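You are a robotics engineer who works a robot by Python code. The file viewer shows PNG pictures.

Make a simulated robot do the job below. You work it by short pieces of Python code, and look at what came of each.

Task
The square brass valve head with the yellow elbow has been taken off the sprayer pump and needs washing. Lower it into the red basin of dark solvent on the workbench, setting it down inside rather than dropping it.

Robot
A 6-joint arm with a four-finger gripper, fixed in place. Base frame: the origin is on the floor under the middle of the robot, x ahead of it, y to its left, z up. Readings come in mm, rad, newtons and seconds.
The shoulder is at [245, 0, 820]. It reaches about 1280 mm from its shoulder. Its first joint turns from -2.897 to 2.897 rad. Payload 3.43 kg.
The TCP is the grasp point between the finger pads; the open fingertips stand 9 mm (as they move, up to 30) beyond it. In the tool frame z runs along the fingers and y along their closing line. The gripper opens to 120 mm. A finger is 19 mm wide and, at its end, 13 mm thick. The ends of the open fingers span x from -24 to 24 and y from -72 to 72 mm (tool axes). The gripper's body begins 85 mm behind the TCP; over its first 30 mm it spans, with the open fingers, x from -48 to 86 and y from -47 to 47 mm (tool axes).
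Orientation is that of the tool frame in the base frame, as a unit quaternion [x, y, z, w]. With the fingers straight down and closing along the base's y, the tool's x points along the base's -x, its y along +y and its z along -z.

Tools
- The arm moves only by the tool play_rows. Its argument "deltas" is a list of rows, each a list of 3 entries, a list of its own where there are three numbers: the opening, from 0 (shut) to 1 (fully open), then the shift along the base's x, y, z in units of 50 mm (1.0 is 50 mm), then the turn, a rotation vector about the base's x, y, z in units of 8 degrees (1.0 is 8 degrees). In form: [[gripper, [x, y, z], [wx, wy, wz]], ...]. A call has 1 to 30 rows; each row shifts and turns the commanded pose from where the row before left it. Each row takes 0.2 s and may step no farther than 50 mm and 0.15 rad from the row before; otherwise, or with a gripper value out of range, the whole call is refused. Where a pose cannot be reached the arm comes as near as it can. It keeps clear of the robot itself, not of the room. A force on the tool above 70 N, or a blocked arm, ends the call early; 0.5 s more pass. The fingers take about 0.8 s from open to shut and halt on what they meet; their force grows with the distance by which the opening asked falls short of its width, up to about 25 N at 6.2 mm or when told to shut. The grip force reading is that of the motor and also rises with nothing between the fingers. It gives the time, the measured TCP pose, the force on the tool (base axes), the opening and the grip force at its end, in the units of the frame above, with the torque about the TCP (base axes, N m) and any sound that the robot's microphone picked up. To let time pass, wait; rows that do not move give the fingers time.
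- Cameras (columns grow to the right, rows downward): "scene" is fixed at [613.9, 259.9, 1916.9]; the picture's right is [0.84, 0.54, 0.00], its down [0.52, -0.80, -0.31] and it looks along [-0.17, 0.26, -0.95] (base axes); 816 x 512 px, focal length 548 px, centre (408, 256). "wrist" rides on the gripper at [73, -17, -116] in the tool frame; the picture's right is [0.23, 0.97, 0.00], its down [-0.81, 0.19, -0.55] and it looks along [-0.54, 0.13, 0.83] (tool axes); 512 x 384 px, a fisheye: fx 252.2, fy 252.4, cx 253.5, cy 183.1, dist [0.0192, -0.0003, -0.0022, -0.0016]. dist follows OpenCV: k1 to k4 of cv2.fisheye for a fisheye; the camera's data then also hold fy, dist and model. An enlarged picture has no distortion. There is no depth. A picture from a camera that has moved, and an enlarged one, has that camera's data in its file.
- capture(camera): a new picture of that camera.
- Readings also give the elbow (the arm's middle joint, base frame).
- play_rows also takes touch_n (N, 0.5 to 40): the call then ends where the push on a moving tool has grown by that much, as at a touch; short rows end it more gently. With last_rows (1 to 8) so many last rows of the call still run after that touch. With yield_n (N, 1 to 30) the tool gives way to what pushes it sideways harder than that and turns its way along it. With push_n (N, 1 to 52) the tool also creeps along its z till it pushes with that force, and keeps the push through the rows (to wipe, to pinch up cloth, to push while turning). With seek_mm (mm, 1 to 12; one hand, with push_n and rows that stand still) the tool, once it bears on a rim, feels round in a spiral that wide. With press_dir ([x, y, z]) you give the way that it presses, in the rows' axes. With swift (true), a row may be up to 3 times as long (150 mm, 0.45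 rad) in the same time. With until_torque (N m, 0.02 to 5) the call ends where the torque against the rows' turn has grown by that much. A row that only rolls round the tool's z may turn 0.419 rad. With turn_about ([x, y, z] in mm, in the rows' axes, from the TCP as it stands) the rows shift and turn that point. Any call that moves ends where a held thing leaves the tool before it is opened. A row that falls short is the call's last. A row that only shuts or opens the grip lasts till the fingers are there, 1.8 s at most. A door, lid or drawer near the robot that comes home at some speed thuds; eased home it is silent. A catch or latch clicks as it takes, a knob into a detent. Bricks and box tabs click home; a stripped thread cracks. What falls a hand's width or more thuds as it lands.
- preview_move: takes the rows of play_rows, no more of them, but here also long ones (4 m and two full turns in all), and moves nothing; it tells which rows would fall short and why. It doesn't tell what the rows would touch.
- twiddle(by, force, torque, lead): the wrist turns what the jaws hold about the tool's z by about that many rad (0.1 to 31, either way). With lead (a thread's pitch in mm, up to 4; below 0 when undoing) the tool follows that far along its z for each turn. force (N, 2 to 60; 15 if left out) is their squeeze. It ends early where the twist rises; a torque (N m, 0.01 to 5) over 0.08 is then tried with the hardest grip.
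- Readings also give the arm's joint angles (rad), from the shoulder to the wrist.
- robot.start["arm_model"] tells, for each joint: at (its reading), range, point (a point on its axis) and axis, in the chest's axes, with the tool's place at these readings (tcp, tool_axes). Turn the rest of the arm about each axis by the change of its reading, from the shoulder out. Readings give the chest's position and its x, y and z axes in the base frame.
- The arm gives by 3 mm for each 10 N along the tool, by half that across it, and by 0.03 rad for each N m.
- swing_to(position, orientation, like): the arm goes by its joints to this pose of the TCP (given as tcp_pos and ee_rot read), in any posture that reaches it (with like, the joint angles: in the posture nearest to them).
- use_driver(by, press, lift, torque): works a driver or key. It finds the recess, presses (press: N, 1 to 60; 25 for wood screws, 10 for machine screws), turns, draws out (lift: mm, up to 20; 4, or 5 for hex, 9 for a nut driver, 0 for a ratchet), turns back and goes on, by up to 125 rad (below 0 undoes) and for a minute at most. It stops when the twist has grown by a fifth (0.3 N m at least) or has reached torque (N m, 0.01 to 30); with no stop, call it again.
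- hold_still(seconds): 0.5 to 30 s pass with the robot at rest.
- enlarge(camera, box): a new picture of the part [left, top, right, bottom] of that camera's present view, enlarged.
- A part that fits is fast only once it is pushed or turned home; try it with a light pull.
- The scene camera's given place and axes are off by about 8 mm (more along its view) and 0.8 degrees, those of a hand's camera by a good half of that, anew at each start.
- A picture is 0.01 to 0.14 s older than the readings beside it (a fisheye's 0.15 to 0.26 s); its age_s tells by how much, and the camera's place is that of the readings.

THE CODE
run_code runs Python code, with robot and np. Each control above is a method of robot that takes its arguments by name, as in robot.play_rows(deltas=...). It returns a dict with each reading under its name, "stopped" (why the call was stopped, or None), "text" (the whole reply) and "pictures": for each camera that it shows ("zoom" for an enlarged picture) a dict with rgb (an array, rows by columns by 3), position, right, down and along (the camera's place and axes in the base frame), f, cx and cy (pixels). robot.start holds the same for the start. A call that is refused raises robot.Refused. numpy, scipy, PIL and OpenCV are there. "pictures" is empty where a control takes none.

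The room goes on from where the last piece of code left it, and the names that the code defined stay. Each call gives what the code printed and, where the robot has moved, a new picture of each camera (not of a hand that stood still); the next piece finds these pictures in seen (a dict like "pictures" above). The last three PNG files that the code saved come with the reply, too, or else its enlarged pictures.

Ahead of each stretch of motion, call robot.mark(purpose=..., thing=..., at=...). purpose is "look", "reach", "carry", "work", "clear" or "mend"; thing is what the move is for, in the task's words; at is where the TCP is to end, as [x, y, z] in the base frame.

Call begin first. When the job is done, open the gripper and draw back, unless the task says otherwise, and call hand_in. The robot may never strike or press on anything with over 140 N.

Request:
begin()

```text
The code runs in /workdir/runs/start0.
time_s: 0.0
tcp_pos: [284.2, 499.9, 1208.9]
ee_rot: [0.0, 1.0, 0.001, -0.001]
contact_force: [0.1, 0.0, -0.2]
torque: [-0.01, 0.03, 0.01]
grip_width: 119.4
grasp_force: 0.1
joint angles: [-1.491, -0.042, 0.0, 1.262, 0.0, 1.569, 1.491]
elbow: [243.8, -20.1, 1317.9]
chest position: [243.7, -0.4, 819.6]
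chest axes: [[1.0, 0.0002, 0.0004], [-0.0002, 1.0, -0.0002], [-0.0004, 0.0002, 1.0]]
at 0 s; pictures: scene, wrist
```

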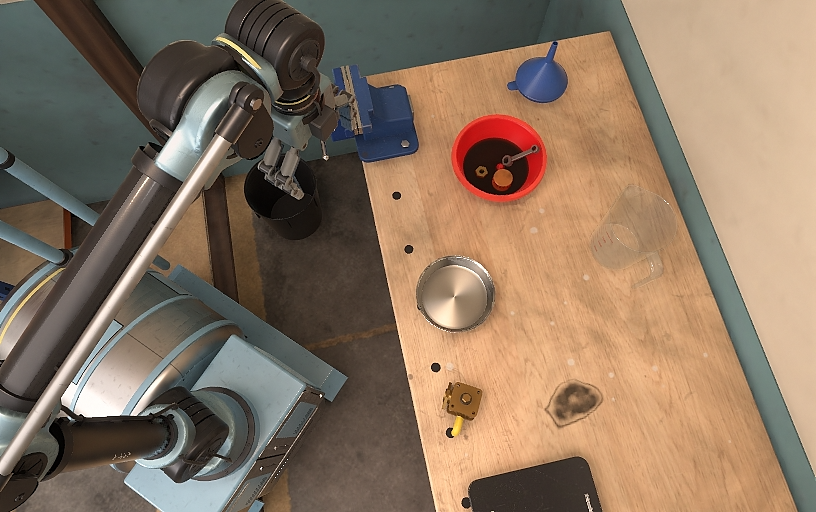

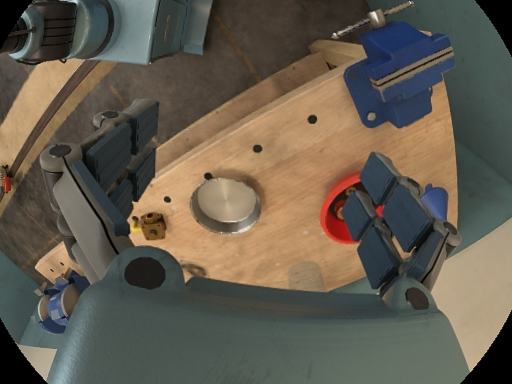

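```python
print(robot.start.keys())
print(robot.start['arm_model'])
for k,v in robot.start['pictures'].items():
    print(k,{a:b for a,b in v.items() if a!='rgb'})
a=robot.enlarge(camera='scene',box=[420,365,510,455])
b=robot.enlarge(camera='scene',box=[440,100,560,215])
c=robot.enlarge(camera='wrist',box=[110,190,190,260])
for r in (a,b,c): print(r['text'],{k:v for k,v in r['pictures']['zoom'].items() if k!='rgb'})
```

```text
dict_keys(['stopped', 'text', 'time_s', 'tcp_pos', 'ee_rot', 'contact_force', 'torque', 'grip_width', 'grasp_force', 'joint angles', 'elbow', 'chest position', 'chest axes', 'pictures', 'arm_model'])
{'at': [-1.49121, -0.04224, 0.0, 1.2624, 0.00035, 1.56957, 1.49069], 'range': [[-2.86234, 2.86234], [-0.90757, 1.46608], [0.0, 0.0], [0.48869, 2.9147], [-2.86234, 2.86234], [-2.00713, 2.00713], [-3.00197, 3.00197]], 'point': [[0.3, -0.1, -159.9], [0.3, -0.2, 0.1], [-0.1, -6.5, 149.5], [-1.1, -21.3, 497.9], [32.3, 398.3, 632.0], [40.3, 498.0, 632.1], [40.2, 498.1, 567.1]], 'axis': [[-0.0004, 0.0002, -1.0], [0.0, 0.0, 0.0], [0.0, 0.0, 0.0], [0.0, 0.0, 0.0], [0.0794, 0.9968, 0.0002], [-0.9968, 0.0794, 0.0008], [-0.0007, 0.0015, -1.0]], 'slides': [False, False, False, False, False, False, False], 'tcp': [40.1, 498.4, 389.1], 'tool_axes': [[-1.0, -0.0006, 0.0007], [-0.0006, 1.0, 0.0015], [-0.0007, 0.0015, -1.0]]}
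scene {'position': array([ 613.9,  259.9, 1916.9]), 'right': array([0.8399, 0.5427, 0.    ]), 'down': array([ 0.5161, -0.7988, -0.3092]), 'along': array([-0.1678,  0.2597, -0.951 ]), 'f': 548.4, 'cx': 408.0, 'cy': 256.0, 'age_s': 0.039}
wrist {'position': array([ 209.3,  481.5, 1324. ]), 'right': array([-2.309e-01,  9.729e-01,  3.000e-04]), 'down': array([0.811 , 0.1924, 0.5525]), 'along': array([ 0.5375,  0.1279, -0.8335]), 'f': 252.2, 'cx': 253.5, 'cy': 183.1, 'fy': 252.4, 'dist': array([ 0.0192, -0.0003, -0.0022, -0.0016]), 'model': 'fisheye', 'age_s': 0.212}
5.69 times; it has an f, cx and cy of its own {'position': array([ 613.9,  259.9, 1916.9]), 'right': array([0.8399, 0.5427, 0.    ]), 'down': array([ 0.5161, -0.7988, -0.3092]), 'along': array([-0.1678,  0.2597, -0.951 ]), 'f': 3119.5, 'cx': 83.7, 'cy': -620.1, 'age_s': 0.039}
4.45 times; it has an f, cx and cy of its own {'position': array([ 613.9,  259.9, 1916.9]), 'right': array([0.8399, 0.5427, 0.    ]), 'down': array([ 0.5161, -0.7988, -0.3092]), 'along': array([-0.1678,  0.2597, -0.951 ]), 'f': 2441.4, 'cx': -1.6, 'cy': 694.5, 'age_s': 0.039}
5.07 times; it has an f, cx and cy of its own {'position': array([ 209.3,  481.5, 1324. ]), 'right': array([-2.309e-01,  9.729e-01,  3.000e-04]), 'down': array([0.811 , 0.1924, 0.5525]), 'along': array([ 0.5375,  0.1279, -0.8335]), 'f': 1279.8, 'cx': 840.6, 'cy': 12.7, 'age_s': 0.212}
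at 0 s; pictures: 002_zoom.png, 003_zoom.png, 004_zoom.png
```

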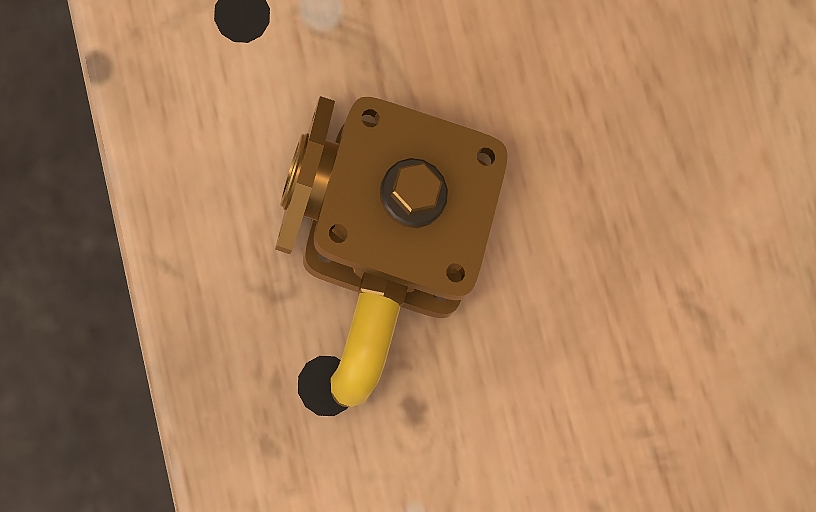

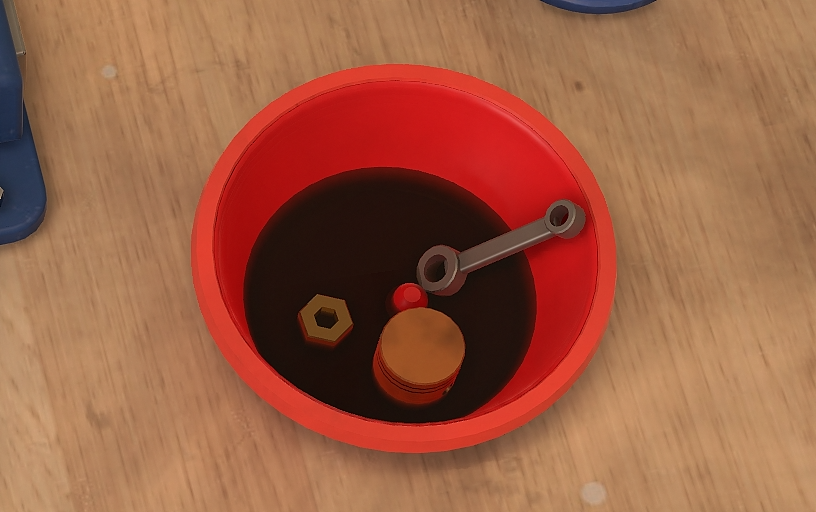

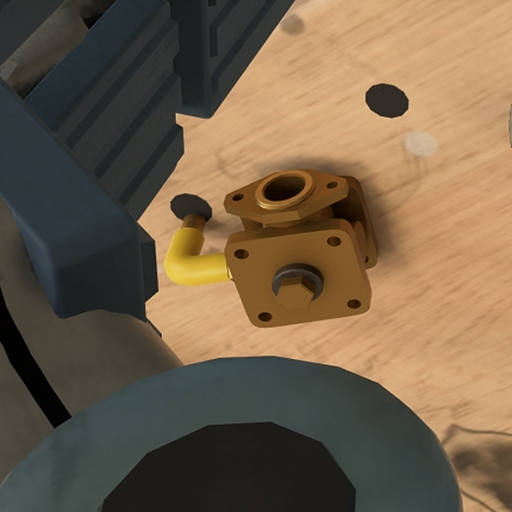

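```python
import cv2
from scipy.spatial.transform import Rotation as R
def ray(p,u,v):
    if p.get('model')=='fisheye':
        K=np.array([[p['f'],0,p['cx']],[0,p['fy'],p['cy']],[0,0,1]])
        x,y=cv2.fisheye.undistortPoints(np.array([[[u,v]]],float),K,np.array(p['dist']))[0,0]
    else:
        x=(u-p['cx'])/p['f']; y=(v-p['cy'])/p['f']
    d=x*p['right']+y*p['down']+p['along']
    return np.array(p['position']),d/np.linalg.norm(d)
def tri(*rs):
    A=np.zeros((3,3));B=np.zeros(3)
    for o,d in rs:
        M=np.eye(3)-np.outer(d,d);A+=M;B+=M@o
    x=np.linalg.solve(A,B)
    return x,[round(float(np.linalg.norm(np.cross(x-o,d))),1) for o,d in rs]
def onz(p,u,v,z):
    o,d=ray(p,u,v);return o+d*(z-o[2])/d[2]
def proj(p,X):
    d=np.array(X)-p['position'];x,y,z=d@p['right'],d@p['down'],d@p['along']
    if p.get('model')=='fisheye':
        r=np.hypot(x,y);t=np.arctan2(r,z);k=p['dist'];td=t*(1+k[0]*t**2+k[1]*t**4+k[2]*t**6+k[3]*t**8)
        return np.array([p['cx']+p['f']*td*x/r,p['cy']+p['fy']*td*y/r])
    return np.array([p['cx']+p['f']*x/z,p['cy']+p['f']*y/z])
np.set_printoptions(precision=2,suppress=True)
A,B,C=[r['pictures']['zoom'] for r in (a,b,c)]
for n,s,w in [('h1',(338,233),(241,254)),('h2',(370,118),(334,241)),('h3',(456,273),(265,317)),('h4',(486,157),(354,304)),('hex',(420,187),(295,293)),('dog1',(242,15),(387,100)),('dog2',(326,386),(191,207)),('spot',(321,10),(422,144))]:
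    print(n,*tri(ray(A,*s),ray(C,*w)))
S0=robot.start['pictures']['scene'];W0=robot.start['pictures']['wrist']
for n,s,w in [('dog',(396.5,195.5),(312,119)),('dog',(408.5,249),(257.5,148.5))]:
    print(n,*tri(ray(S0,*s),ray(W0,*w)))
d=robot.enlarge(camera='wrist',box=[305,160,405,255]); D=d['pictures']['zoom']
e=robot.enlarge(camera='scene',box=[340,20,700,290]); E=e['pictures']['zoom']
f=robot.enlarge(camera='scene',box=[220,60,360,220]); F=f['pictures']['zoom']
```

```text
h1 [649.44 331.96 926.93] [10.6, 10.6]
h2 [640.58 367.75 919.1 ] [10.2, 10.2]
h3 [686.15 341.44 927.13] [10.4, 10.4]
h4 [677.29 377.18 919.48] [10.1, 10.1]
hex [663.43 356.27 931.22] [11.0, 11.0]
dog1 [589.24 377.48 881.75] [10.4, 10.4]
dog2 [671.68 293.43 883.83] [11.1, 11.1]
spot [610.59 393.23 881.54] [9.9, 9.9]
dog [336.12 636.32 865.97] [8.7, 8.7]
dog [421.02 548.28 874.23] [9.2, 9.2]
at 0 s; pictures: 005_zoom.png, 006_zoom.png, 007_zoom.png
```

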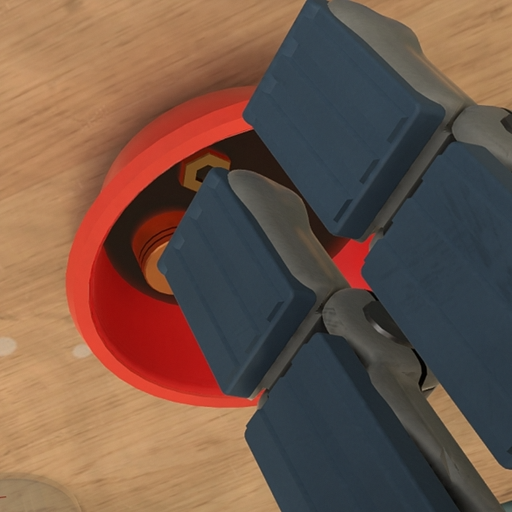

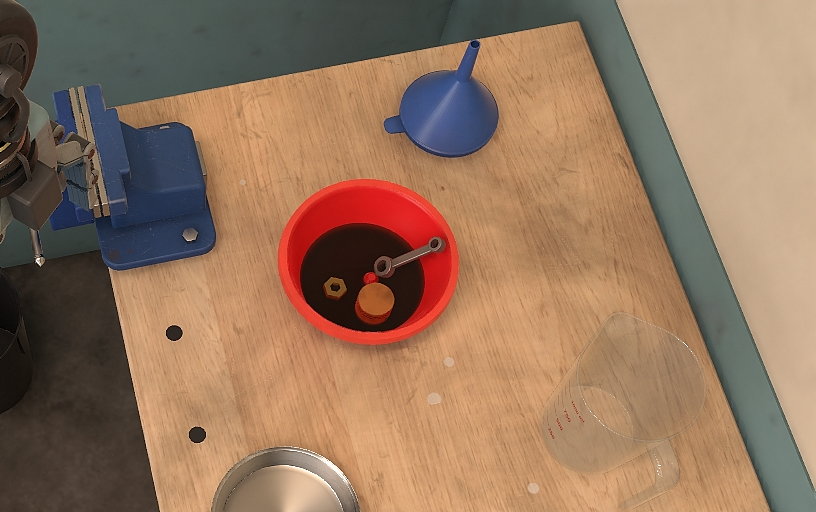

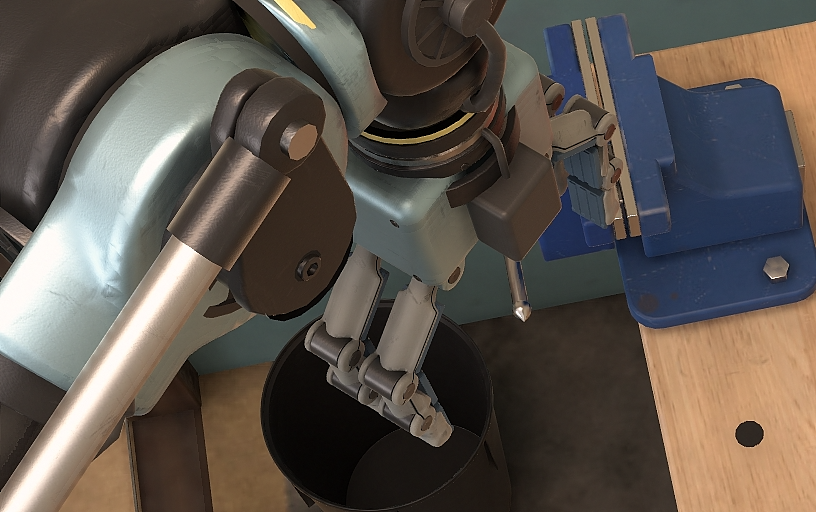

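```python
g=robot.enlarge(camera='scene',box=[455,130,545,200]); G=g['pictures']['zoom']
h=robot.enlarge(camera='wrist',box=[150,90,340,280]); H=h['pictures']['zoom']
i=robot.enlarge(camera='scene',box=[350,170,650,400]); I=i['pictures']['zoom']
```

```text
at 0 s; pictures: 008_zoom.png, 009_zoom.png, 010_zoom.png
```

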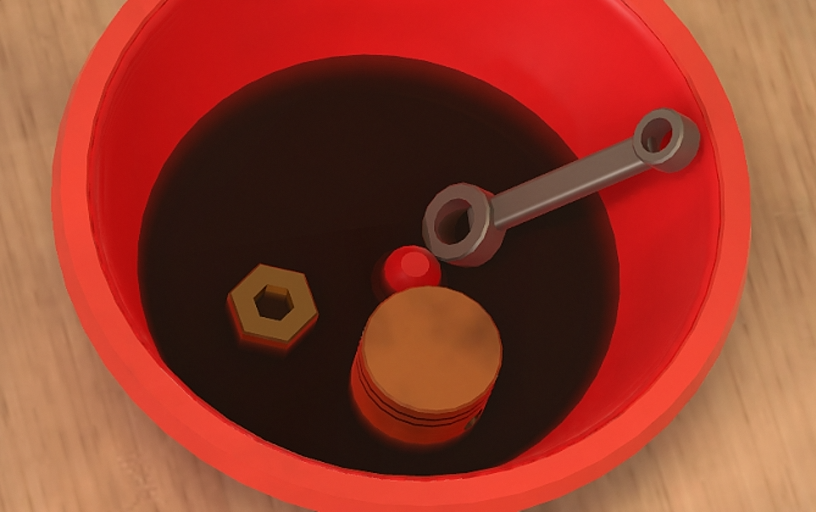

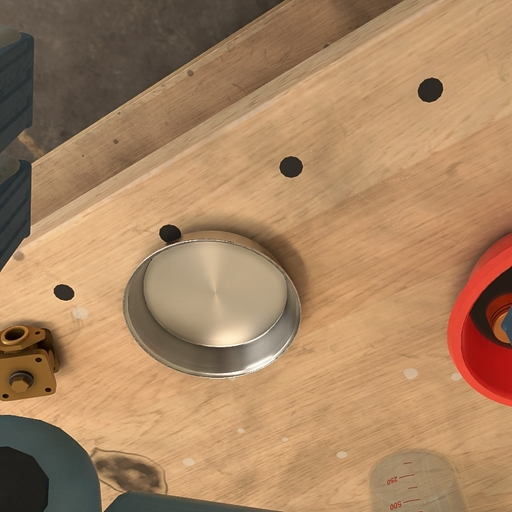

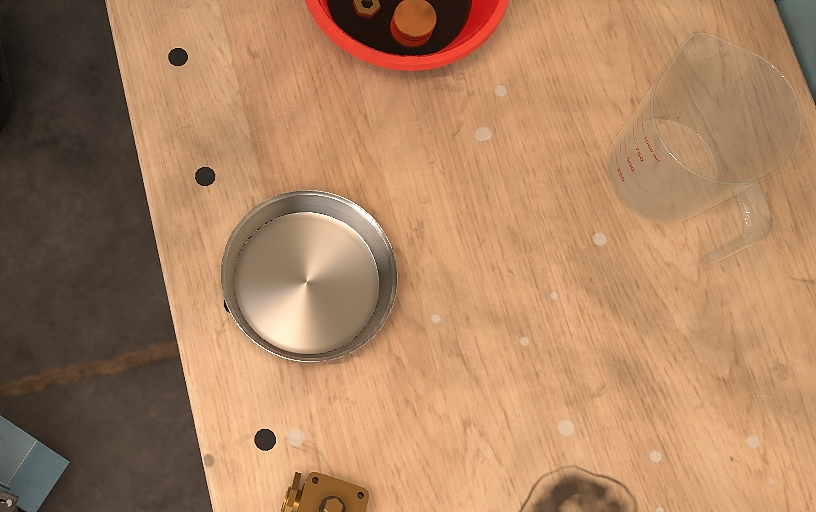

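```python
from scipy.optimize import least_squares
def tag(p,cam,r=None):
    p['cam']=cam
    if r is not None:
        p['R']=R.from_quat(r['ee_rot']).as_matrix(); p['tcp']=np.array(r['tcp_pos'])
    return p
for p in (A,B,E,F,G,I,S0): tag(p,'s')
for p in (C,D,H,W0): tag(p,'w',robot.start)
def corr(p,x):
    q=dict(p)
    if p['cam']=='s':
        dR=R.from_rotvec(x[3:6]).as_matrix(); dt=x[0:3]
    else:
        dR=R.from_rotvec(p['R']@x[9:12]).as_matrix(); dt=p['R']@x[6:9]
    q['position']=p['position']+dt
    for k in('right','down','along'): q[k]=dR@p[k]
    return q
obs={ # name:(plane,[(pic,u,v)])
'dog1':('b',[(A,242,15),(C,387,100)]),
'dog2':('b',[(A,326,386),(C,191,207)]),
'spot':('b',[(A,321,10),(C,422,144)]),
'dogA':('b',[(I,178,56.5),(H,430,89.5)]),
'dogB':('b',[(I,205,176),(H,291,166.5)]),
's1':('b',[(I,483,134),(H,410.5,374)]),
's2':('b',[(I,599.5,239),(H,341.5,455)]),
's3':('b',[(I,553.5,295.5),(H,285,439)]),
's4':('b',[(I,524.5,341),(H,240.5,430.5)]),
's5':('b',[(I,565.5,427.5),(H,188,461.5)]),
'h1':('t',[(A,338,233),(C,241,254)]),
'h2':('t',[(A,370,118),(C,334,241)]),
'h3':('t',[(A,456,273),(C,265,317)]),
'h4':('t',[(A,486,157),(C,354,304)]),
'hex':(None,[(A,420,187),(C,295,293)]),
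'nut':(None,[(G,273,303),(D,205,175)]),
}
def solve():
    names=list(obs)
    P0=np.array([tri(*[ray(*o) for o in obs[n][1]])[0] for n in names])
    def res(v):
        x=v[:12];zb,zt=v[12:14];P=v[14:].reshape(-1,3)
        r=list(x[:3]/np.array([5,5,8]))+list(x[3:6]/np.radians(.5))+list(x[6:9]/3)+list(x[9:12]/np.radians(.3))
        for n,X in zip(names,P):
            pl,os_=obs[n]
            for p,u,vv in os_:
                s=max(0.7,p['f']*0.0007)
                r+=list((proj(corr(p,x),X)-[u,vv])/s)
            if pl: r.append((X[2]-(zb if pl=='b' else zt))/.3)
        return np.array(r)
    s=least_squares(res,np.r_[np.zeros(12),880,925,P0.ravel()],x_scale='jac')
    cov=np.linalg.inv(s.jac.T@s.jac);sd=np.sqrt(np.diag(cov))
    x=s.x[:12]
    print('cost',s.cost,'scene',x[:3],np.degrees(x[3:6]),'wrist',x[6:9],np.degrees(x[9:12]),'zb,zt',s.x[12:14],sd[12:14])
    P=dict(zip(names,s.x[14:].reshape(-1,3)))
    for n,q in zip(names,sd[14:].reshape(-1,3)): print(n,P[n],q,[np.round(proj(corr(p,x),P[n])-[u,v],1).tolist() for p,u,v in obs[n][1]])
    return x,s.x[12],s.x[13],P
X,zb,zt,P=solve()
def circ(pts):
    pts=np.array(pts)[:,:2]
    s=np.linalg.lstsq(np.c_[2*pts,np.ones(len(pts))],(pts**2).sum(1),rcond=None)[0]
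    r=np.sqrt(s[2]+s[0]**2+s[1]**2)
    return s[:2],r,np.std(np.linalg.norm(pts-s[:2],axis=1))
Bc,Gc,Dc=corr(B,X),corr(G,X),corr(D,X)
for dz in (50,60,70,80,90):
    print('rim',dz,circ([onz(Bc,u,v,zb+dz) for u,v in [(398,79),(215,245),(597,270),(410,424),(270,126),(540,135)]]), circ([onz(Dc,u,v,zb+dz) for u,v in [(91,280),(108,222),(170,165),(245,133),(120,352),(210,393)]]))
for dz in (5,10,15,20,30):
    print('liq',dz,circ([onz(Gc,u,v,zb+dz) for u,v in [(365,55),(138,265),(619,290),(200,125),(540,128),(560,425)]]))
```

```text
cost 47.40454359876074 scene [-7.27 -5.22  5.99] [-0.6   0.2  -0.06] wrist [-2.62  1.88  0.84] [ 0.09  0.34 -0.25] zb,zt [881.82 921.68] [6.75 6.27]
dog1 [582.34 371.77 881.79] [4.56 3.51 6.75] [[-0.2, -0.5], [-0.1, 0.1]]
dog2 [665.93 287.48 881.76] [5.33 3.92 6.76] [[-1.1, -0.4], [-0.0, 0.4]]
spot [603.43 387.76 881.77] [4.74 3.53 6.75] [[1.0, -1.8], [-0.5, 0.0]]
dogA [329.51 624.86 881.85] [3.24 4.14 6.76] [[0.0, 0.6], [0.3, -0.1]]
dogB [413.68 540.61 881.84] [3.46 3.62 6.76] [[0.1, 0.3], [0.1, -0.1]]
s1 [604.28 710.56 881.87] [4.99 5.11 6.76] [[0.4, 0.1], [-0.0, -0.4]]
s2 [738.12 679.34 881.86] [6.21 5.07 6.76] [[0.3, -0.1], [-0.1, -0.4]]
s3 [727.73 612.53 881.82] [6.03 4.56 6.76] [[0.2, -0.3], [-0.3, -0.1]]
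s4 [725.6  563.42 881.83] [5.97 4.25 6.76] [[0.1, -0.1], [-0.1, -0.1]]
s5 [789.4  517.02 881.83] [6.61 4.18 6.77] [[0.0, -0.0], [-0.0, -0.0]]
h1 [645.38 325.75 922.18] [5.01 3.67 6.27] [[3.3, 6.1], [1.1, -2.1]]
h2 [632.02 362.95 921.2 ] [4.88 3.55 6.27] [[-3.5, -6.2], [-1.1, 2.0]]
h3 [682.05 335.5  922.16] [5.35 3.72 6.28] [[3.5, 5.3], [1.0, -2.1]]
h4 [668.61 372.4  921.18] [5.21 3.62 6.28] [[-3.4, -6.2], [-1.2, 2.2]]
hex [657.   350.63 929.57] [5.1  3.62 6.21] [[-2.8, 2.0], [0.6, 0.4]]
nut [452.11 756.28 902.52] [3.94 5.34 6.56] [[-0.3, 0.8], [0.1, 0.0]]
rim 50 (array([469.11, 791.73]), np.float64(86.29697007934344), np.float64(0.3154917535918605)) (array([480.05, 792.4 ]), np.float64(86.17162562346415), np.float64(1.3492444508551968))
rim 60 (array([470.5 , 786.31]), np.float64(85.42622518508706), np.float64(0.31230841084685157)) (array([473.2, 784.5]), np.float64(83.96963753419506), np.float64(1.3147665100155916))
rim 70 (array([471.89, 780.9 ]), np.float64(84.55548029082493), np.float64(0.3091250681017661)) (array([466.35, 776.6 ]), np.float64(81.76764944492547), np.float64(1.2802885691760297))
rim 80 (array([473.28, 775.48]), np.float64(83.68473539657288), np.float64(0.30594172535676173)) (array([459.5 , 768.71]), np.float64(79.56566135565609), np.float64(1.2458106283364292))
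rim 90 (array([474.66, 770.06]), np.float64(82.81399050231364), np.float64(0.3027583826117607)) (array([452.65, 760.81]), np.float64(77.36367326638242), np.float64(1.2113326874968602))
liq 5 (array([469.75, 788.76]), np.float64(68.35569804915731), np.float64(0.7919169974660478))
liq 10 (array([470.41, 786.18]), np.float64(68.02581852491215), np.float64(0.7880952648260744))
liq 15 (array([471.07, 783.6 ]), np.float64(67.69593900067524), np.float64(0.7842735321860785))
liq 20 (array([471.73, 781.03]), np.float64(67.36605947643373), np.float64(0.7804517995461085))
liq 30 (array([473.05, 775.87]), np.float64(66.70630042794193), np.float64(0.7728083342660488))
at 0 s; pictures: none, as the robot has not moved
```

```python
for n in ('h1','h2','h3','h4'): obs[n]=(None,obs[n][1])
obs['hex']=('t',obs['hex'][1])
X,zb,zt,P=solve()
def vframe():
    c=sum(P[n] for n in('h1','h2','h3','h4'))/4
    e=(P['h1']+P['h3']-P['h2']-P['h4'])/2; fl=(P['h1']+P['h2']-P['h3']-P['h4'])/2
    print(c,e,fl,np.linalg.norm(e),np.linalg.norm(fl))
    e/=np.linalg.norm(e); fl-=e*(fl@e); fl/=np.linalg.norm(fl); n=np.cross(fl,e)
    print('flange az',np.degrees(np.arctan2(fl[1],fl[0])),'tilt',np.degrees(np.arcsin(e[2])),np.degrees(np.arcsin(fl[2])))
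    return c,np.c_[fl,e,n]
vc,VR=vframe()
from PIL import Image
def topview(p,c,z,half=110,s=4):
    xs=c[0]+(np.arange(2*half*s)/s-half); ys=c[1]-(np.arange(2*half*s)/s-half)
    XX,YY=np.meshgrid(xs,ys); Q=np.stack([XX,YY,np.full_like(XX,z)],-1).reshape(-1,3)
    uv=proj(p,Q).astype(np.float32)
    im=cv2.remap(p['rgb'],uv[0].reshape(XX.shape),uv[1].reshape(XX.shape),cv2.INTER_LINEAR)
    for k in range(-100,101,20):
        t=int((k+half)*s); cv2.line(im,(t,0),(t,2*half*s),(90,140,90),1); cv2.line(im,(0,t),(2*half*s,t),(90,140,90),1)
    return im
Image.fromarray(topview(corr(B,X),(471,784),zb+15)).save('top.png')
j=robot.enlarge(camera='wrist',box=[122,203,174,248]); J=tag(j['pictures']['zoom'],'w',robot.start)
Image.fromarray(J['rgb']).resize((1024,1024),Image.LANCZOS).save('j.png')
Image.fromarray(A['rgb'][70:440,250:540]).resize((870,1110),Image.LANCZOS).save('a.png')
```

```text
cost 7.472922533379969 scene [-6.22 -5.67  4.97] [-0.62  0.27 -0.01] wrist [-2.24  2.04  0.7 ] [ 0.27  0.25 -0.23] zb,zt [883.5  931.34] [6.76 6.22]
dog1 [582.09 370.56 883.48] [4.56 3.51 6.75] [[-0.2, -0.5], [-0.1, 0.1]]
dog2 [665.71 286.32 883.51] [5.32 3.92 6.76] [[-1.0, 0.6], [0.2, 0.2]]
spot [603.13 386.53 883.46] [4.74 3.53 6.75] [[1.0, -1.8], [-0.5, -0.0]]
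dogA [329.45 622.98 883.52] [3.23 4.13 6.77] [[-0.1, 0.5], [0.2, 0.0]]
dogB [413.49 539.05 883.5 ] [3.45 3.62 6.76] [[0.0, -0.0], [-0.0, -0.0]]
s1 [603.5  708.43 883.52] [4.97 5.09 6.76] [[0.2, -0.0], [-0.1, -0.2]]
s2 [737.09 677.36 883.53] [6.19 5.06 6.77] [[0.2, -0.1], [-0.1, -0.3]]
s3 [726.83 610.76 883.49] [6.02 4.54 6.76] [[0.2, -0.4], [-0.3, -0.0]]
s4 [724.78 561.79 883.51] [5.96 4.24 6.76] [[0.1, -0.1], [-0.1, -0.1]]
s5 [788.5  515.52 883.52] [6.59 4.17 6.77] [[0.1, 0.0], [0.0, -0.2]]
h1 [643.08 325.43 927.04] [4.99 3.66 6.25] [[-0.2, 0.1], [0.0, 0.0]]
h2 [633.7  361.27 919.7 ] [4.91 3.57 6.31] [[0.4, -0.3], [-0.1, -0.1]]
h3 [679.68 335.05 926.94] [5.33 3.71 6.31] [[0.2, -0.1], [-0.0, -0.0]]
h4 [670.29 370.79 919.74] [5.25 3.63 6.36] [[0.6, -0.5], [-0.1, -0.1]]
hex [656.61 349.56 931.34] [5.09 3.62 6.21] [[-2.7, 1.9], [0.6, 0.4]]
nut [451.82 754.3  903.31] [3.94 5.32 6.56] [[-0.4, 1.1], [0.1, 0.0]]
[656.69 348.14 923.35] [  9.38 -35.79   7.27] [-36.59  -9.57   0.04] 37.70839159723508 37.82090813561145
flange az -165.32139076017816 tilt 11.112594057768373 0.05786470836501865
at 0 s; pictures: top.png, j.png, a.png
```

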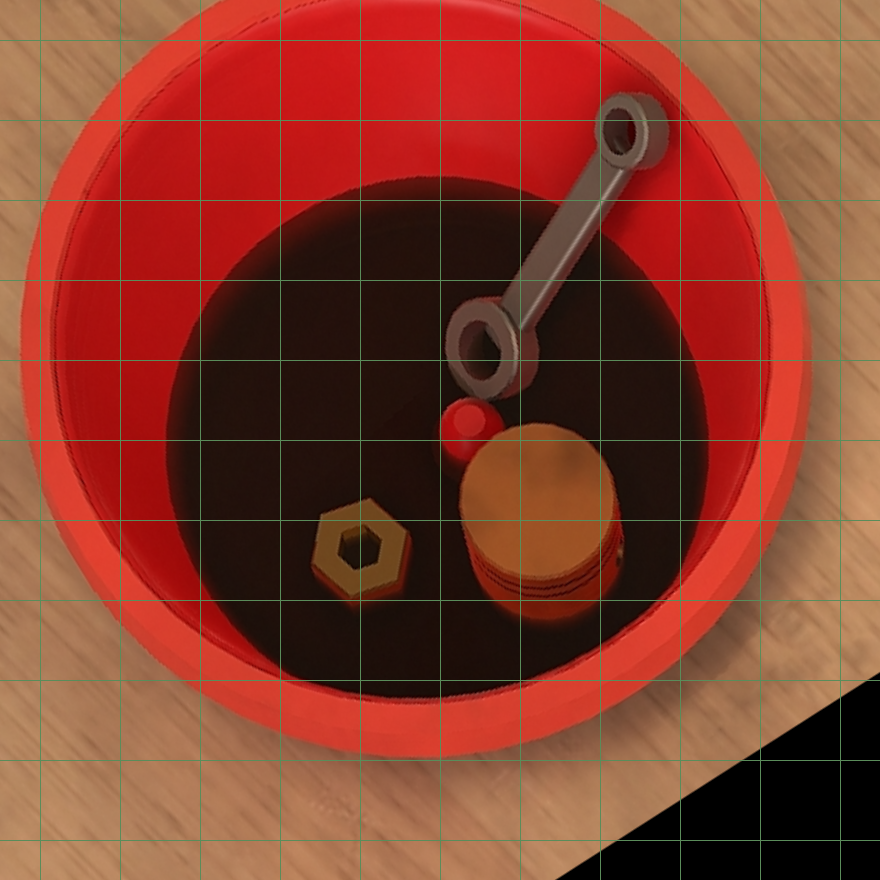

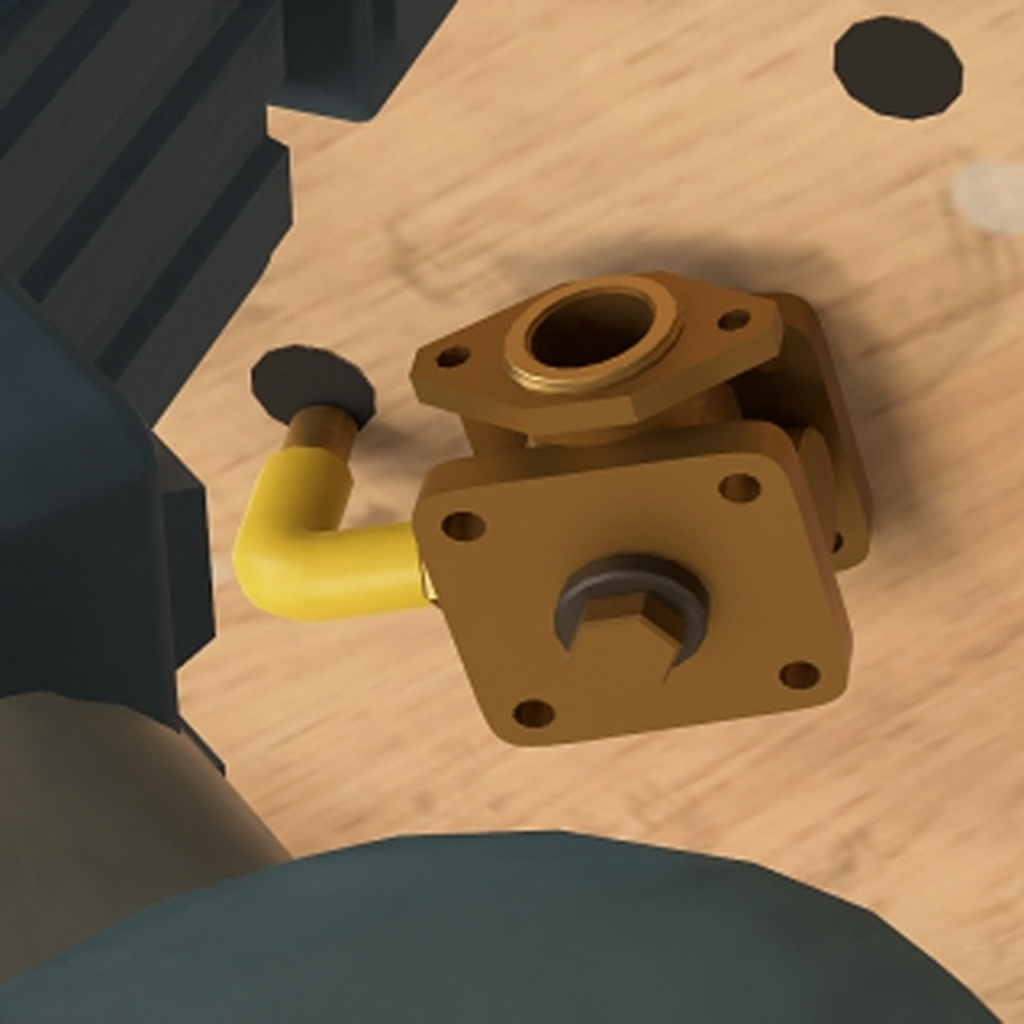

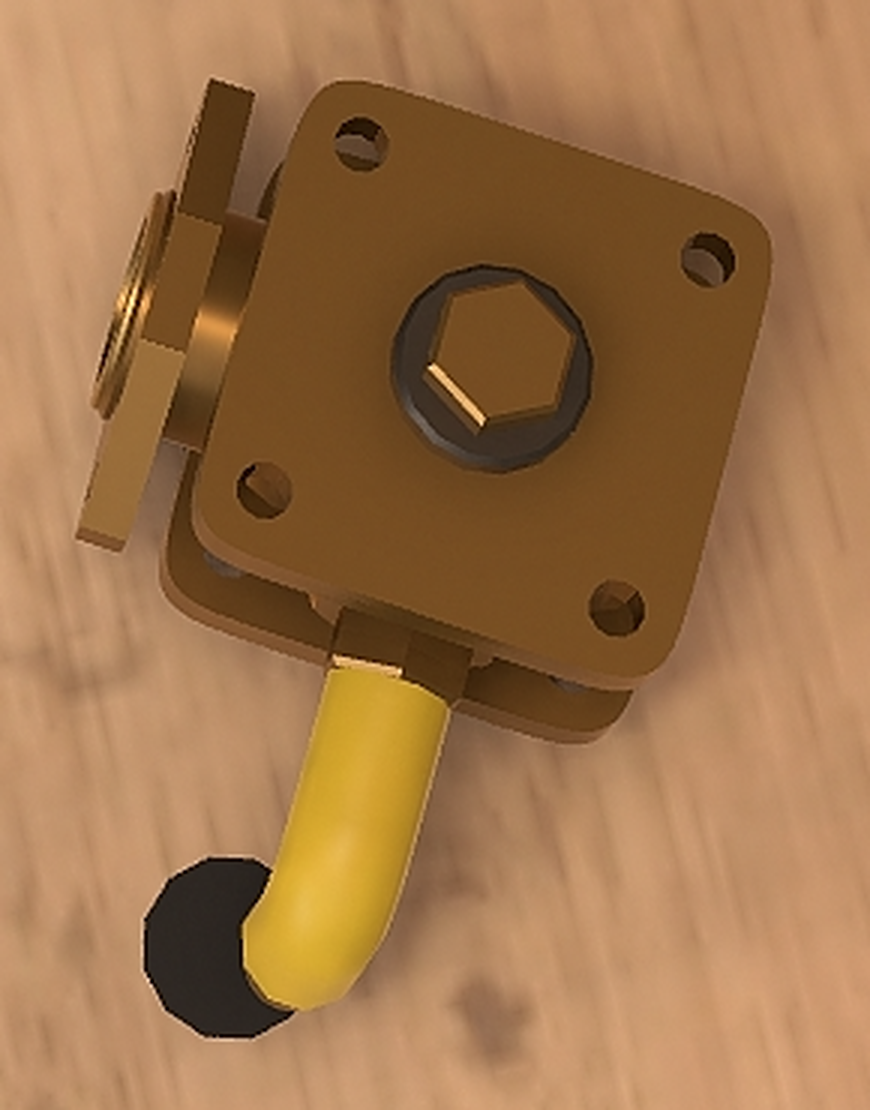

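```python
print(J['rgb'].shape)
Ac,Jc=corr(A,X),corr(J,X)
fa=lambda u,v:((u+.5)/3-.5+250,(v+.5)/3-.5+70)
fj=lambda u,v:((u+.5)*J['rgb'].shape[1]/1024-.5,(v+.5)*J['rgb'].shape[0]/1024-.5)
for n,s,w in [('h1',(264,490),(463,526)),('h4',(708,259),(799,675)),('fltop1',(176,211),(632,397)),('fltop2',(141,341),(509,403)),('tipA',(210,79),(781,333)),('tipB',(80,527),(414,379)),('ring',(122,303),(590,328)),('bend',(330,920),(290,570)),('hexv',(430,365),(586,621))]:
    x,er=tri(ray(Ac,*fa(*s)),ray(Jc,*fj(*w)));print(n,x,VR.T@(x-vc),er)
def onpl(p,uv,n,d0):
    o,d=ray(p,*uv);t=(d0-(o-vc)@n)/(d@n);return VR.T@(o+t*d-vc)
for s in [(243,310),(560,135),(730,440),(430,615)]: print('edge',onpl(Ac,fa(*s),VR[:,2],0))
for w in [(325,425),(235,550),(310,470)]: print('elb',onpl(Jc,fj(*w),VR[:,0],0))
print(VR)
```

```text
(512, 512, 3)
h1 [643.05 325.5  926.94] [18.93 18.78 -0.06] [0.1, 0.1]
h4 [669.97 370.83 919.93] [-18.61 -18.9    0.24] [0.1, 0.1]
fltop1 [621.09 345.39 918.16] [35.13 -7.25 -3.9 ] [0.3, 0.3]
fltop2 [624.31 330.72 920.86] [35.73  8.   -4.15] [1.1, 1.1]
tipA [617.37 360.85 903.97] [ 34.79 -25.58 -14.77] [0.9, 0.9]
tipB [629.62 313.36 913.48] [ 34.99  24.37 -14.89] [0.5, 0.5]
ring [621.39 335.3  905.91] [ 37.38   0.04 -17.82] [0.2, 0.2]
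bend [671.78 294.6  914.14] [ -1.05  52.8  -19.76] [1.0, 1.0]
hexv [650.66 344.82 933.57] [6.68 3.62 9.69] [0.1, 0.1]
edge [26.05  1.79  0.  ]
edge [ -0.55 -26.49  -0.  ]
edge [-25.41  -1.49   0.  ]
edge [-0.59 25.57  0.  ]
elb [ -0.    53.19 -49.92]
elb [  0.    60.23 -23.78]
elb [ -0.    53.17 -39.72]
[[-0.97  0.25 -0.05]
 [-0.25 -0.95  0.19]
 [ 0.    0.19  0.98]]
at 0 s; pictures: none, as the robot has not moved
```

```python
k=robot.enlarge(camera='wrist',box=[20,80,200,290]); K=tag(k['pictures']['zoom'],'w',robot.start)
l=robot.enlarge(camera='wrist',box=[320,140,480,310]); L=tag(l['pictures']['zoom'],'w',robot.start)
m=robot.enlarge(camera='scene',box=[245,120,325,205]); M=tag(m['pictures']['zoom'],'s')
```

```text
at 0 s; pictures: 012_zoom.png, 013_zoom.png, 014_zoom.png
```

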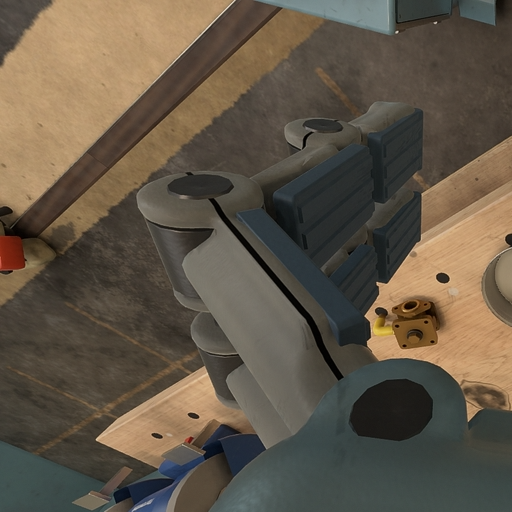

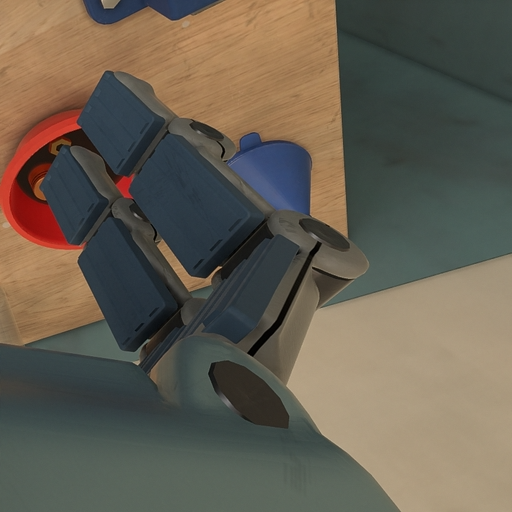

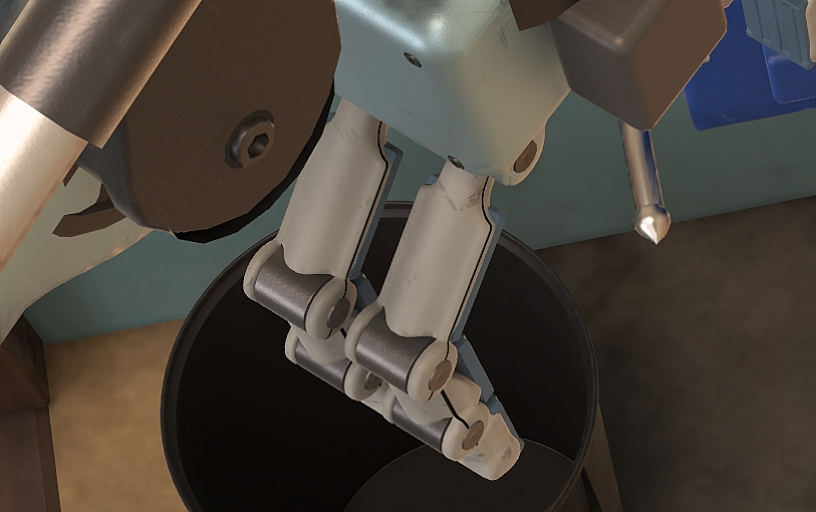

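```python
def intool(p,u,v,x0):
    o,d=ray(corr(p,X),u,v);o=p['R'].T@(o-p['tcp']);d=p['R'].T@d
    return o+d*(x0-o[0])/d[0]
for n,p,u,v,x0 in [('L j2',K,200,186,24),('L j3',K,322,125,24),('L j1',K,391,409,29),('L tip',K,421,109,24),('L padtop',K,386,138,24),('L mid lo',K,369,146,24),('L mid hi',K,298,194,24),('L j3 out',K,285,133,24),('L j2 out',K,138,200,24),('L tip2',K,421,190,-5),
 ('R j2',L,325,234,24),('R j3',L,207,131,24),('R j1',L,248,393,29),('R tip',L,107,71,24),('R padtop',L,155,122,24),('R mid lo',L,168,135,24),('R mid hi',L,253,217,24),('R tip2',L,62,146,-5)]:
    print(n,intool(p,u,v,x0))
Mc=corr(M,X)
for n,u,v,x0 in [('j2',440,376,-24),('j3',473,434,-24),('j1',526,156,-29),('j2b',339,314,5)]:
    o,d=ray(Mc,u,v);o=W0['R'].T@(o-W0['tcp']);d=W0['R'].T@d;print(n,o+d*(x0-o[0])/d[0])
```

```text
L j2 [ 24.   -81.27 -43.06]
L j3 [ 24.   -80.63  -1.6 ]
L j1 [ 29.   -28.17 -86.42]
L tip [ 24.   -64.65  31.21]
L padtop [ 24.   -63.71  -0.58]
L mid lo [ 24.   -64.99  -8.39]
L mid hi [ 24.   -65.78 -38.87]
L j3 out [ 24.   -84.32 -11.8 ]
L j2 out [ 24.   -85.29 -51.09]
L tip2 [ -5.   -62.38  25.89]
R j2 [ 24.    97.6  -42.17]
R j3 [24.   96.04 -1.09]
R j1 [ 29.    39.96 -85.93]
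R tip [24.   78.03 30.73]
R padtop [24.   77.7  -3.03]
R mid lo [24.   77.93 -9.69]
R mid hi [ 24.    79.97 -41.22]
R tip2 [-5.   72.44 23.17]
j2 [-24.   -74.68 -66.87]
j3 [-24.   -73.76 -34.84]
j1 [ -29.    -36.48 -109.44]
j2b [  5.   -73.72 -63.32]
at 0 s; pictures: none, as the robot has not moved
```

```python
def rsq(n0):
    pts=[]
    for sx,sy,a0 in((1,1,0),(-1,1,90),(-1,-1,180),(1,-1,270)):
        for a_ in np.radians(a0+np.array([0,30,60,90])): pts.append([19*sx+7*np.cos(a_),19*sy+7*np.sin(a_),n0])
    for t in np.linspace(-14,14,7): pts+= [[26,t,n0],[-26,t,n0],[t,26,n0],[t,-26,n0]]
    return pts
vp=rsq(0)+rsq(-5)+rsq(-31)+rsq(-36)
vp+=[[x,y,-36] for x in(-15,0,15) for y in(-15,0,15)]
for u in(30,35):
    for e_,n_ in[(25,-15),(25,-21),(16,-27),(8,-32),(0,-32),(8,-4),(16,-9)]: vp+=[[u,e_,n_],[u,-e_,n_]]
an=np.radians(np.arange(0,360,45))
vp+=[[37.5,12*np.cos(t),-18+12*np.sin(t)] for t in an]
for e_ in(30,36,42,48,53): vp+=[[6.7*np.cos(t),e_,-18+6.7*np.sin(t)] for t in an]
for n_,r_ in((-24,6.7),(-30,6.7),(-36,6.7),(-41,6.7),(-46,5),(-51,5)): vp+=[[r_*np.cos(t),53+r_*np.sin(t),n_] for t in an]
vp=np.array(vp,float)
T11=R.from_euler('x',11.1,degrees=True).as_matrix()
rest=lambda q:q@T11.T+[0,0,40.3]
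VP=rest(vp);print(VP.min(0),VP.max(0))
def fingers(w):   # x across, y closing, z up from the tip
    return np.array([[x,s*(w/2+t),z] for x in(-24,-14,-5,5,14,24) for s in(1,-1) for t,z in((0,0),(6,0),(12,1),(15,12),(22,20),(25,27),(24,33),(22,45),(26,60),(0,15))],float)
def segd(Q,a_,b_):
    a_=np.array(a_,float);b_=np.array(b_,float);t=np.clip((Q-a_)@(b_-a_)/((b_-a_)@(b_-a_)),0,1);return np.linalg.norm(Q-a_-t[...,None]*(b_-a_),axis=-1)
def cyl(Q,c,r,h):
    dr=np.linalg.norm(Q[...,:2]-c,axis=-1)-r;dz=Q[...,2]-h
    return np.where((dr>0)&(dz>0),np.hypot(dr,dz),np.maximum(dr,dz))
def wall(Q):
    r=np.linalg.norm(Q[...,:2],axis=-1);h=Q[...,2]
    return np.where(h<66,(67.7+(h-16)*.36-r)*.94,np.maximum(85-r,h-66))
def parts(Q):
    return np.min([cyl(Q,(-19,-28),12,20),cyl(Q,(9,1),9,22),cyl(Q,(14,22),12,26),cyl(Q,(27,-24),20,38),segd(Q,(14,22,18),(51,58,58))-6],0)
def search(FP,label):
    out=[]
    gx,gy=np.meshgrid(np.arange(-50,20,2.),np.arange(-20,50,2.));sh=np.c_[gx.ravel(),gy.ravel(),np.full(gx.size,3.)]
    for az in range(0,360,10):
        Rz=R.from_euler('z',az-90,degrees=True).as_matrix()
        Q=(VP@Rz.T)[None]+sh[:,None];Fq=(FP@Rz.T)[None]+sh[:,None]
        cs=np.array([wall(Q).min(1),parts(Q).min(1),wall(Fq).min(1),parts(Fq).min(1)]);c=cs.min(0);k=c.argmax()
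        out.append((round(c[k],1),az,sh[k,:2],cs[:,k]))
    out.sort(key=lambda t:-t[0]);print(label)
    for o in out[:6]:print('  ',o)
search(np.array([[0,0,200.]]),'valve only')
for v0 in(3.5,9):
  search(fingers(63.5+6)@R.from_euler('z',90,degrees=True).as_matrix().T+[5.75,v0,22],f'A {v0}')
search(rest(fingers(58)+[0,0,-9]),'B')
```

```text
[-26.   -25.51  -0.5 ] [37.5  66.73 45.31]
valve only
   (np.float64(-1.1), 340, array([-32.,  22.]), array([ -0.84,  -1.08, 137.  , 164.91]))
   (np.float64(-1.3), 350, array([-36.,  16.]), array([ -1.26,  -1.3 , 137.  , 168.24]))
   (np.float64(-1.9), 260, array([-24.,  16.]), array([ -0.86,  -1.88, 137.  , 162.56]))
   (np.float64(-2.2), 270, array([-26.,  14.]), array([ -1.6 ,  -2.16, 137.  , 163.97]))
   (np.float64(-2.4), 30, array([-32.,  16.]), array([ -1.69,  -2.39, 137.  , 166.27]))
   (np.float64(-2.7), 50, array([-34.,  12.]), array([ -1.7 ,  -2.69, 137.  , 168.26]))
A 3.5
   (np.float64(-3.1), 350, array([-36.,  12.]), array([ 1.08, -2.22, -3.14,  5.  ]))
   (np.float64(-3.5), 340, array([-30.,  20.]), array([ 1.81, -3.52, -3.08,  5.  ]))
   (np.float64(-4.3), 260, array([ 6., 26.]), array([ 9.86, -4.35,  0.9 , -2.61]))
   (np.float64(-4.5), 270, array([ 4., 38.]), array([ 1.34, -4.46, -4.41, -4.27]))
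   (np.float64(-4.5), 330, array([-8., 26.]), array([ 6.87, -4.51, -2.22, -2.32]))
   (np.float64(-4.7), 0, array([-28.,  16.]), array([ 3.15, -4.74, -4.3 ,  5.  ]))
A 9
   (np.float64(-1.4), 350, array([-36.,  14.]), array([-0.07, -1.41, -0.7 ,  5.  ]))
   (np.float64(-2.1), 340, array([-32.,  22.]), array([-0.84, -1.08, -2.07,  4.75]))
   (np.float64(-3.6), 0, array([-32.,  16.]), array([ 0.22, -3.61, -3.48,  5.  ]))
   (np.float64(-3.9), 330, array([-4., 20.]), array([ 7.62, -3.88,  5.38, -2.32]))
   (np.float64(-4.3), 260, array([12., 38.]), array([-0.43, -4.33, -0.87,  0.68]))
   (np.float64(-4.5), 270, array([ 4., 38.]), array([ 1.34, -4.46, -0.75, -4.2 ]))
B
   (np.float64(-3.4), 250, array([-24.,  18.]), array([-1.6 , -2.82, -3.45,  3.73]))
   (np.float64(-3.6), 260, array([-22.,  16.]), array([ 0.62, -3.58, -3.45,  6.57]))
   (np.float64(-3.8), 270, array([-22.,  14.]), array([ 1.65, -3.78, -3.76,  6.  ]))
   (np.float64(-3.9), 330, array([-4., 20.]), array([ 7.62, -3.88, -0.07,  2.05]))
   (np.float64(-4.3), 310, array([-26.,  -8.]), array([ 0.71, -4.29, -2.75,  2.05]))
   (np.float64(-4.3), 320, array([-26., -14.]), array([-1.42, -4.01, -4.34,  2.05]))
at 0 s; pictures: none, as the robot has not moved
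```

```python
Rdown=R.from_quat([0,1,0,0])
def ori(yaw): return R.from_euler('z',yaw,degrees=True)*Rdown
def prof(n,ramp=3):
    w=np.minimum(np.minimum(np.arange(1,n+1),np.arange(n,0,-1))/(ramp+1),1);return np.r_[0,np.cumsum(w)/w.sum()]
def rows_to(st,pos,rot,g0,g1,n,ctrl=None,ramp=3):
    p0=np.array(st['tcp_pos'],float);pos=np.array(pos,float)
    rv=(rot*R.from_quat(st['ee_rot']).inv()).as_rotvec() if rot is not None else np.zeros(3)
    s=prof(n,ramp)
    cp=np.array([p0]+[np.array(c_,float) for c_ in (ctrl or [])]+[pos]);t=np.linspace(0,1,400)[:,None,None];q=np.repeat(cp[None],400,0)
    while q.shape[1]>1:q=q[:,:-1]*(1-t)+q[:,1:]*t
    q=q[:,0];L_=np.r_[0,np.cumsum(np.linalg.norm(np.diff(q,axis=0),axis=1))];L_/=max(L_[-1],1e-9)
    pts=np.stack([np.interp(s,L_,q[:,k]) for k in range(3)],1)
    rows=[[float(g0+(g1-g0)*s[k+1]),((pts[k+1]-pts[k])/50).tolist(),(rv*(s[k+1]-s[k])/np.radians(8)).tolist()] for k in range(n)]
    return rows,pts
st=robot.start
hov=[653,341,1030]
rows,pts=rows_to(st,hov,ori(104.7),1,0.78,16)
print(max(np.linalg.norm(r[1])*50 for r in rows),max(np.linalg.norm(r[2])*np.radians(8) for r in rows))
print(robot.preview_move(deltas=rows)['text'])
```

```text
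33.817108166337 0.14056625152499386
every row is in reach
at 0 s; pictures: scene, wrist
```

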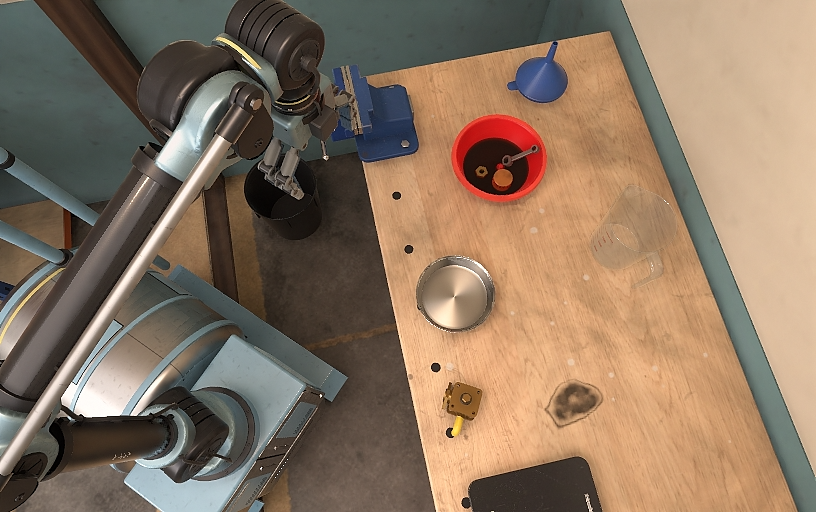

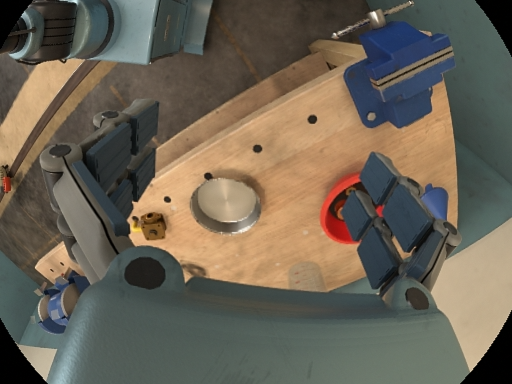

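```python
pv=robot.preview_move(deltas=rows+[[.78,[0,0,-95/50],[0,0,0]],[.5,[0,0,110/50],[0,0,0]],[.5,[-217/50,455/50,0],[0,0,62/8]],[.5,[0,0,-108/50],[0,0,0]]])['text']
print(pv)
if 'every row is in reach' in pv:
    robot.mark(purpose='reach',thing='square brass valve head with the yellow elbow',at=[653,341,933])
    st=robot.play_rows(deltas=rows);print(st['text'])
    st1=st
```

```text
every row is in reach
time_s: 3.8
tcp_pos: [653.7, 339.1, 1029.0]
ee_rot: [0.792, -0.61, -0.002, -0.001]
contact_force: [0.6, -0.1, 0.2]
torque: [0.0, -0.01, 0.01]
grip_width: 93.7
grasp_force: 0.1
joint angles: [-0.689, -0.014, 0.0, 1.674, 0.005, 1.571, -1.14]
elbow: [239.3, -5.1, 1316.4]
joints allow a turn about the tool's z of: [4.014, -1.745]
chest position: [243.7, -0.4, 819.5]
chest axes: [[1.0, 0.0002, 0.0003], [-0.0002, 1.0, -0.0002], [-0.0003, 0.0002, 1.0]]
at 4 s; pictures: scene, wrist
```

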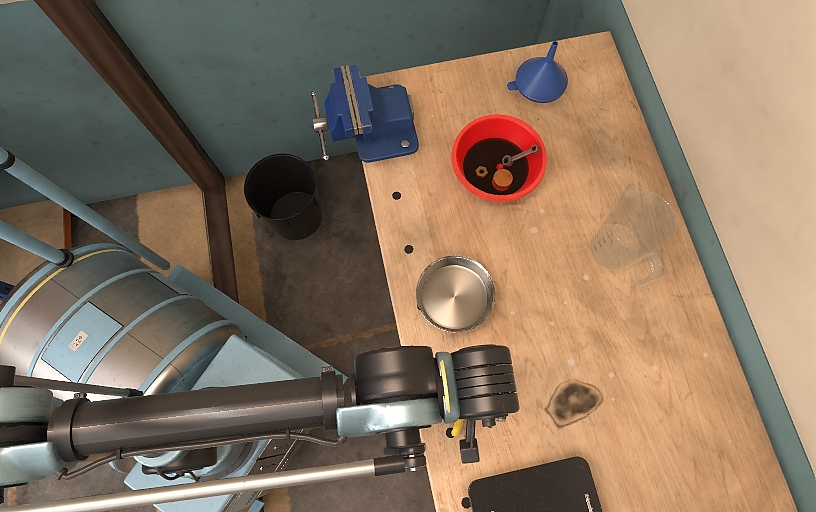

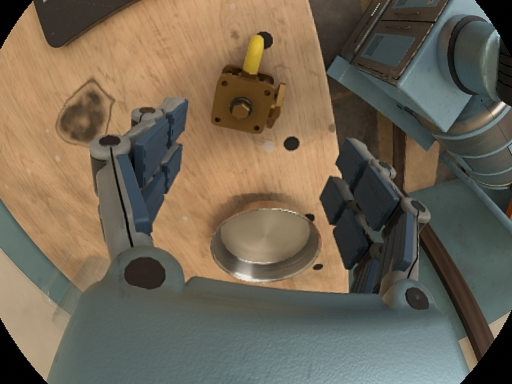

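```python
W1=tag(seen['wrist'],'w',st1)
N1=tag(robot.enlarge(camera='wrist',box=[185,22,320,157])['pictures']['zoom'],'w',st1)
N2=tag(robot.enlarge(camera='wrist',box=[180,125,350,295])['pictures']['zoom'],'w',st1)
N3=tag(robot.enlarge(camera='wrist',box=[130,40,390,280])['pictures']['zoom'],'w',st1)
for n in P: print(n,proj(corr(N1,X),P[n]),proj(corr(N2,X),P[n]))
```

```text
dog1 [386.26 498.57] [328.32  87.26]
dog2 [305.25 147.03] [ 257.91 -218.3 ]
spot [315.55 508.36] [266.86  95.77]
dogA [ 504.49 1000.84] [431.09 523.85]
dogB [477.01 884.31] [407.2  422.55]
s1 [ 30.02 948.51] [ 18.67 478.36]
s2 [-200.34  844.97] [-181.57  388.36]
s3 [-151.4   770.44] [-139.02  323.57]
s4 [-122.6   703.15] [-113.99  265.08]
s5 [-258.34  566.73] [-231.98  146.51]
h1 [312.47 346.92] [264.18 -44.56]
h2 [278.72 456.87] [234.85  51.01]
h3 [177.77 313.83] [147.1  -73.32]
h4 [158.18 429.5 ] [130.07  27.22]
hex [228.78 404.18] [191.43   5.21]
nut [ 227.96 1081.13] [190.72 593.63]
at 4 s; pictures: 020_zoom.png, 021_zoom.png, 022_zoom.png
```

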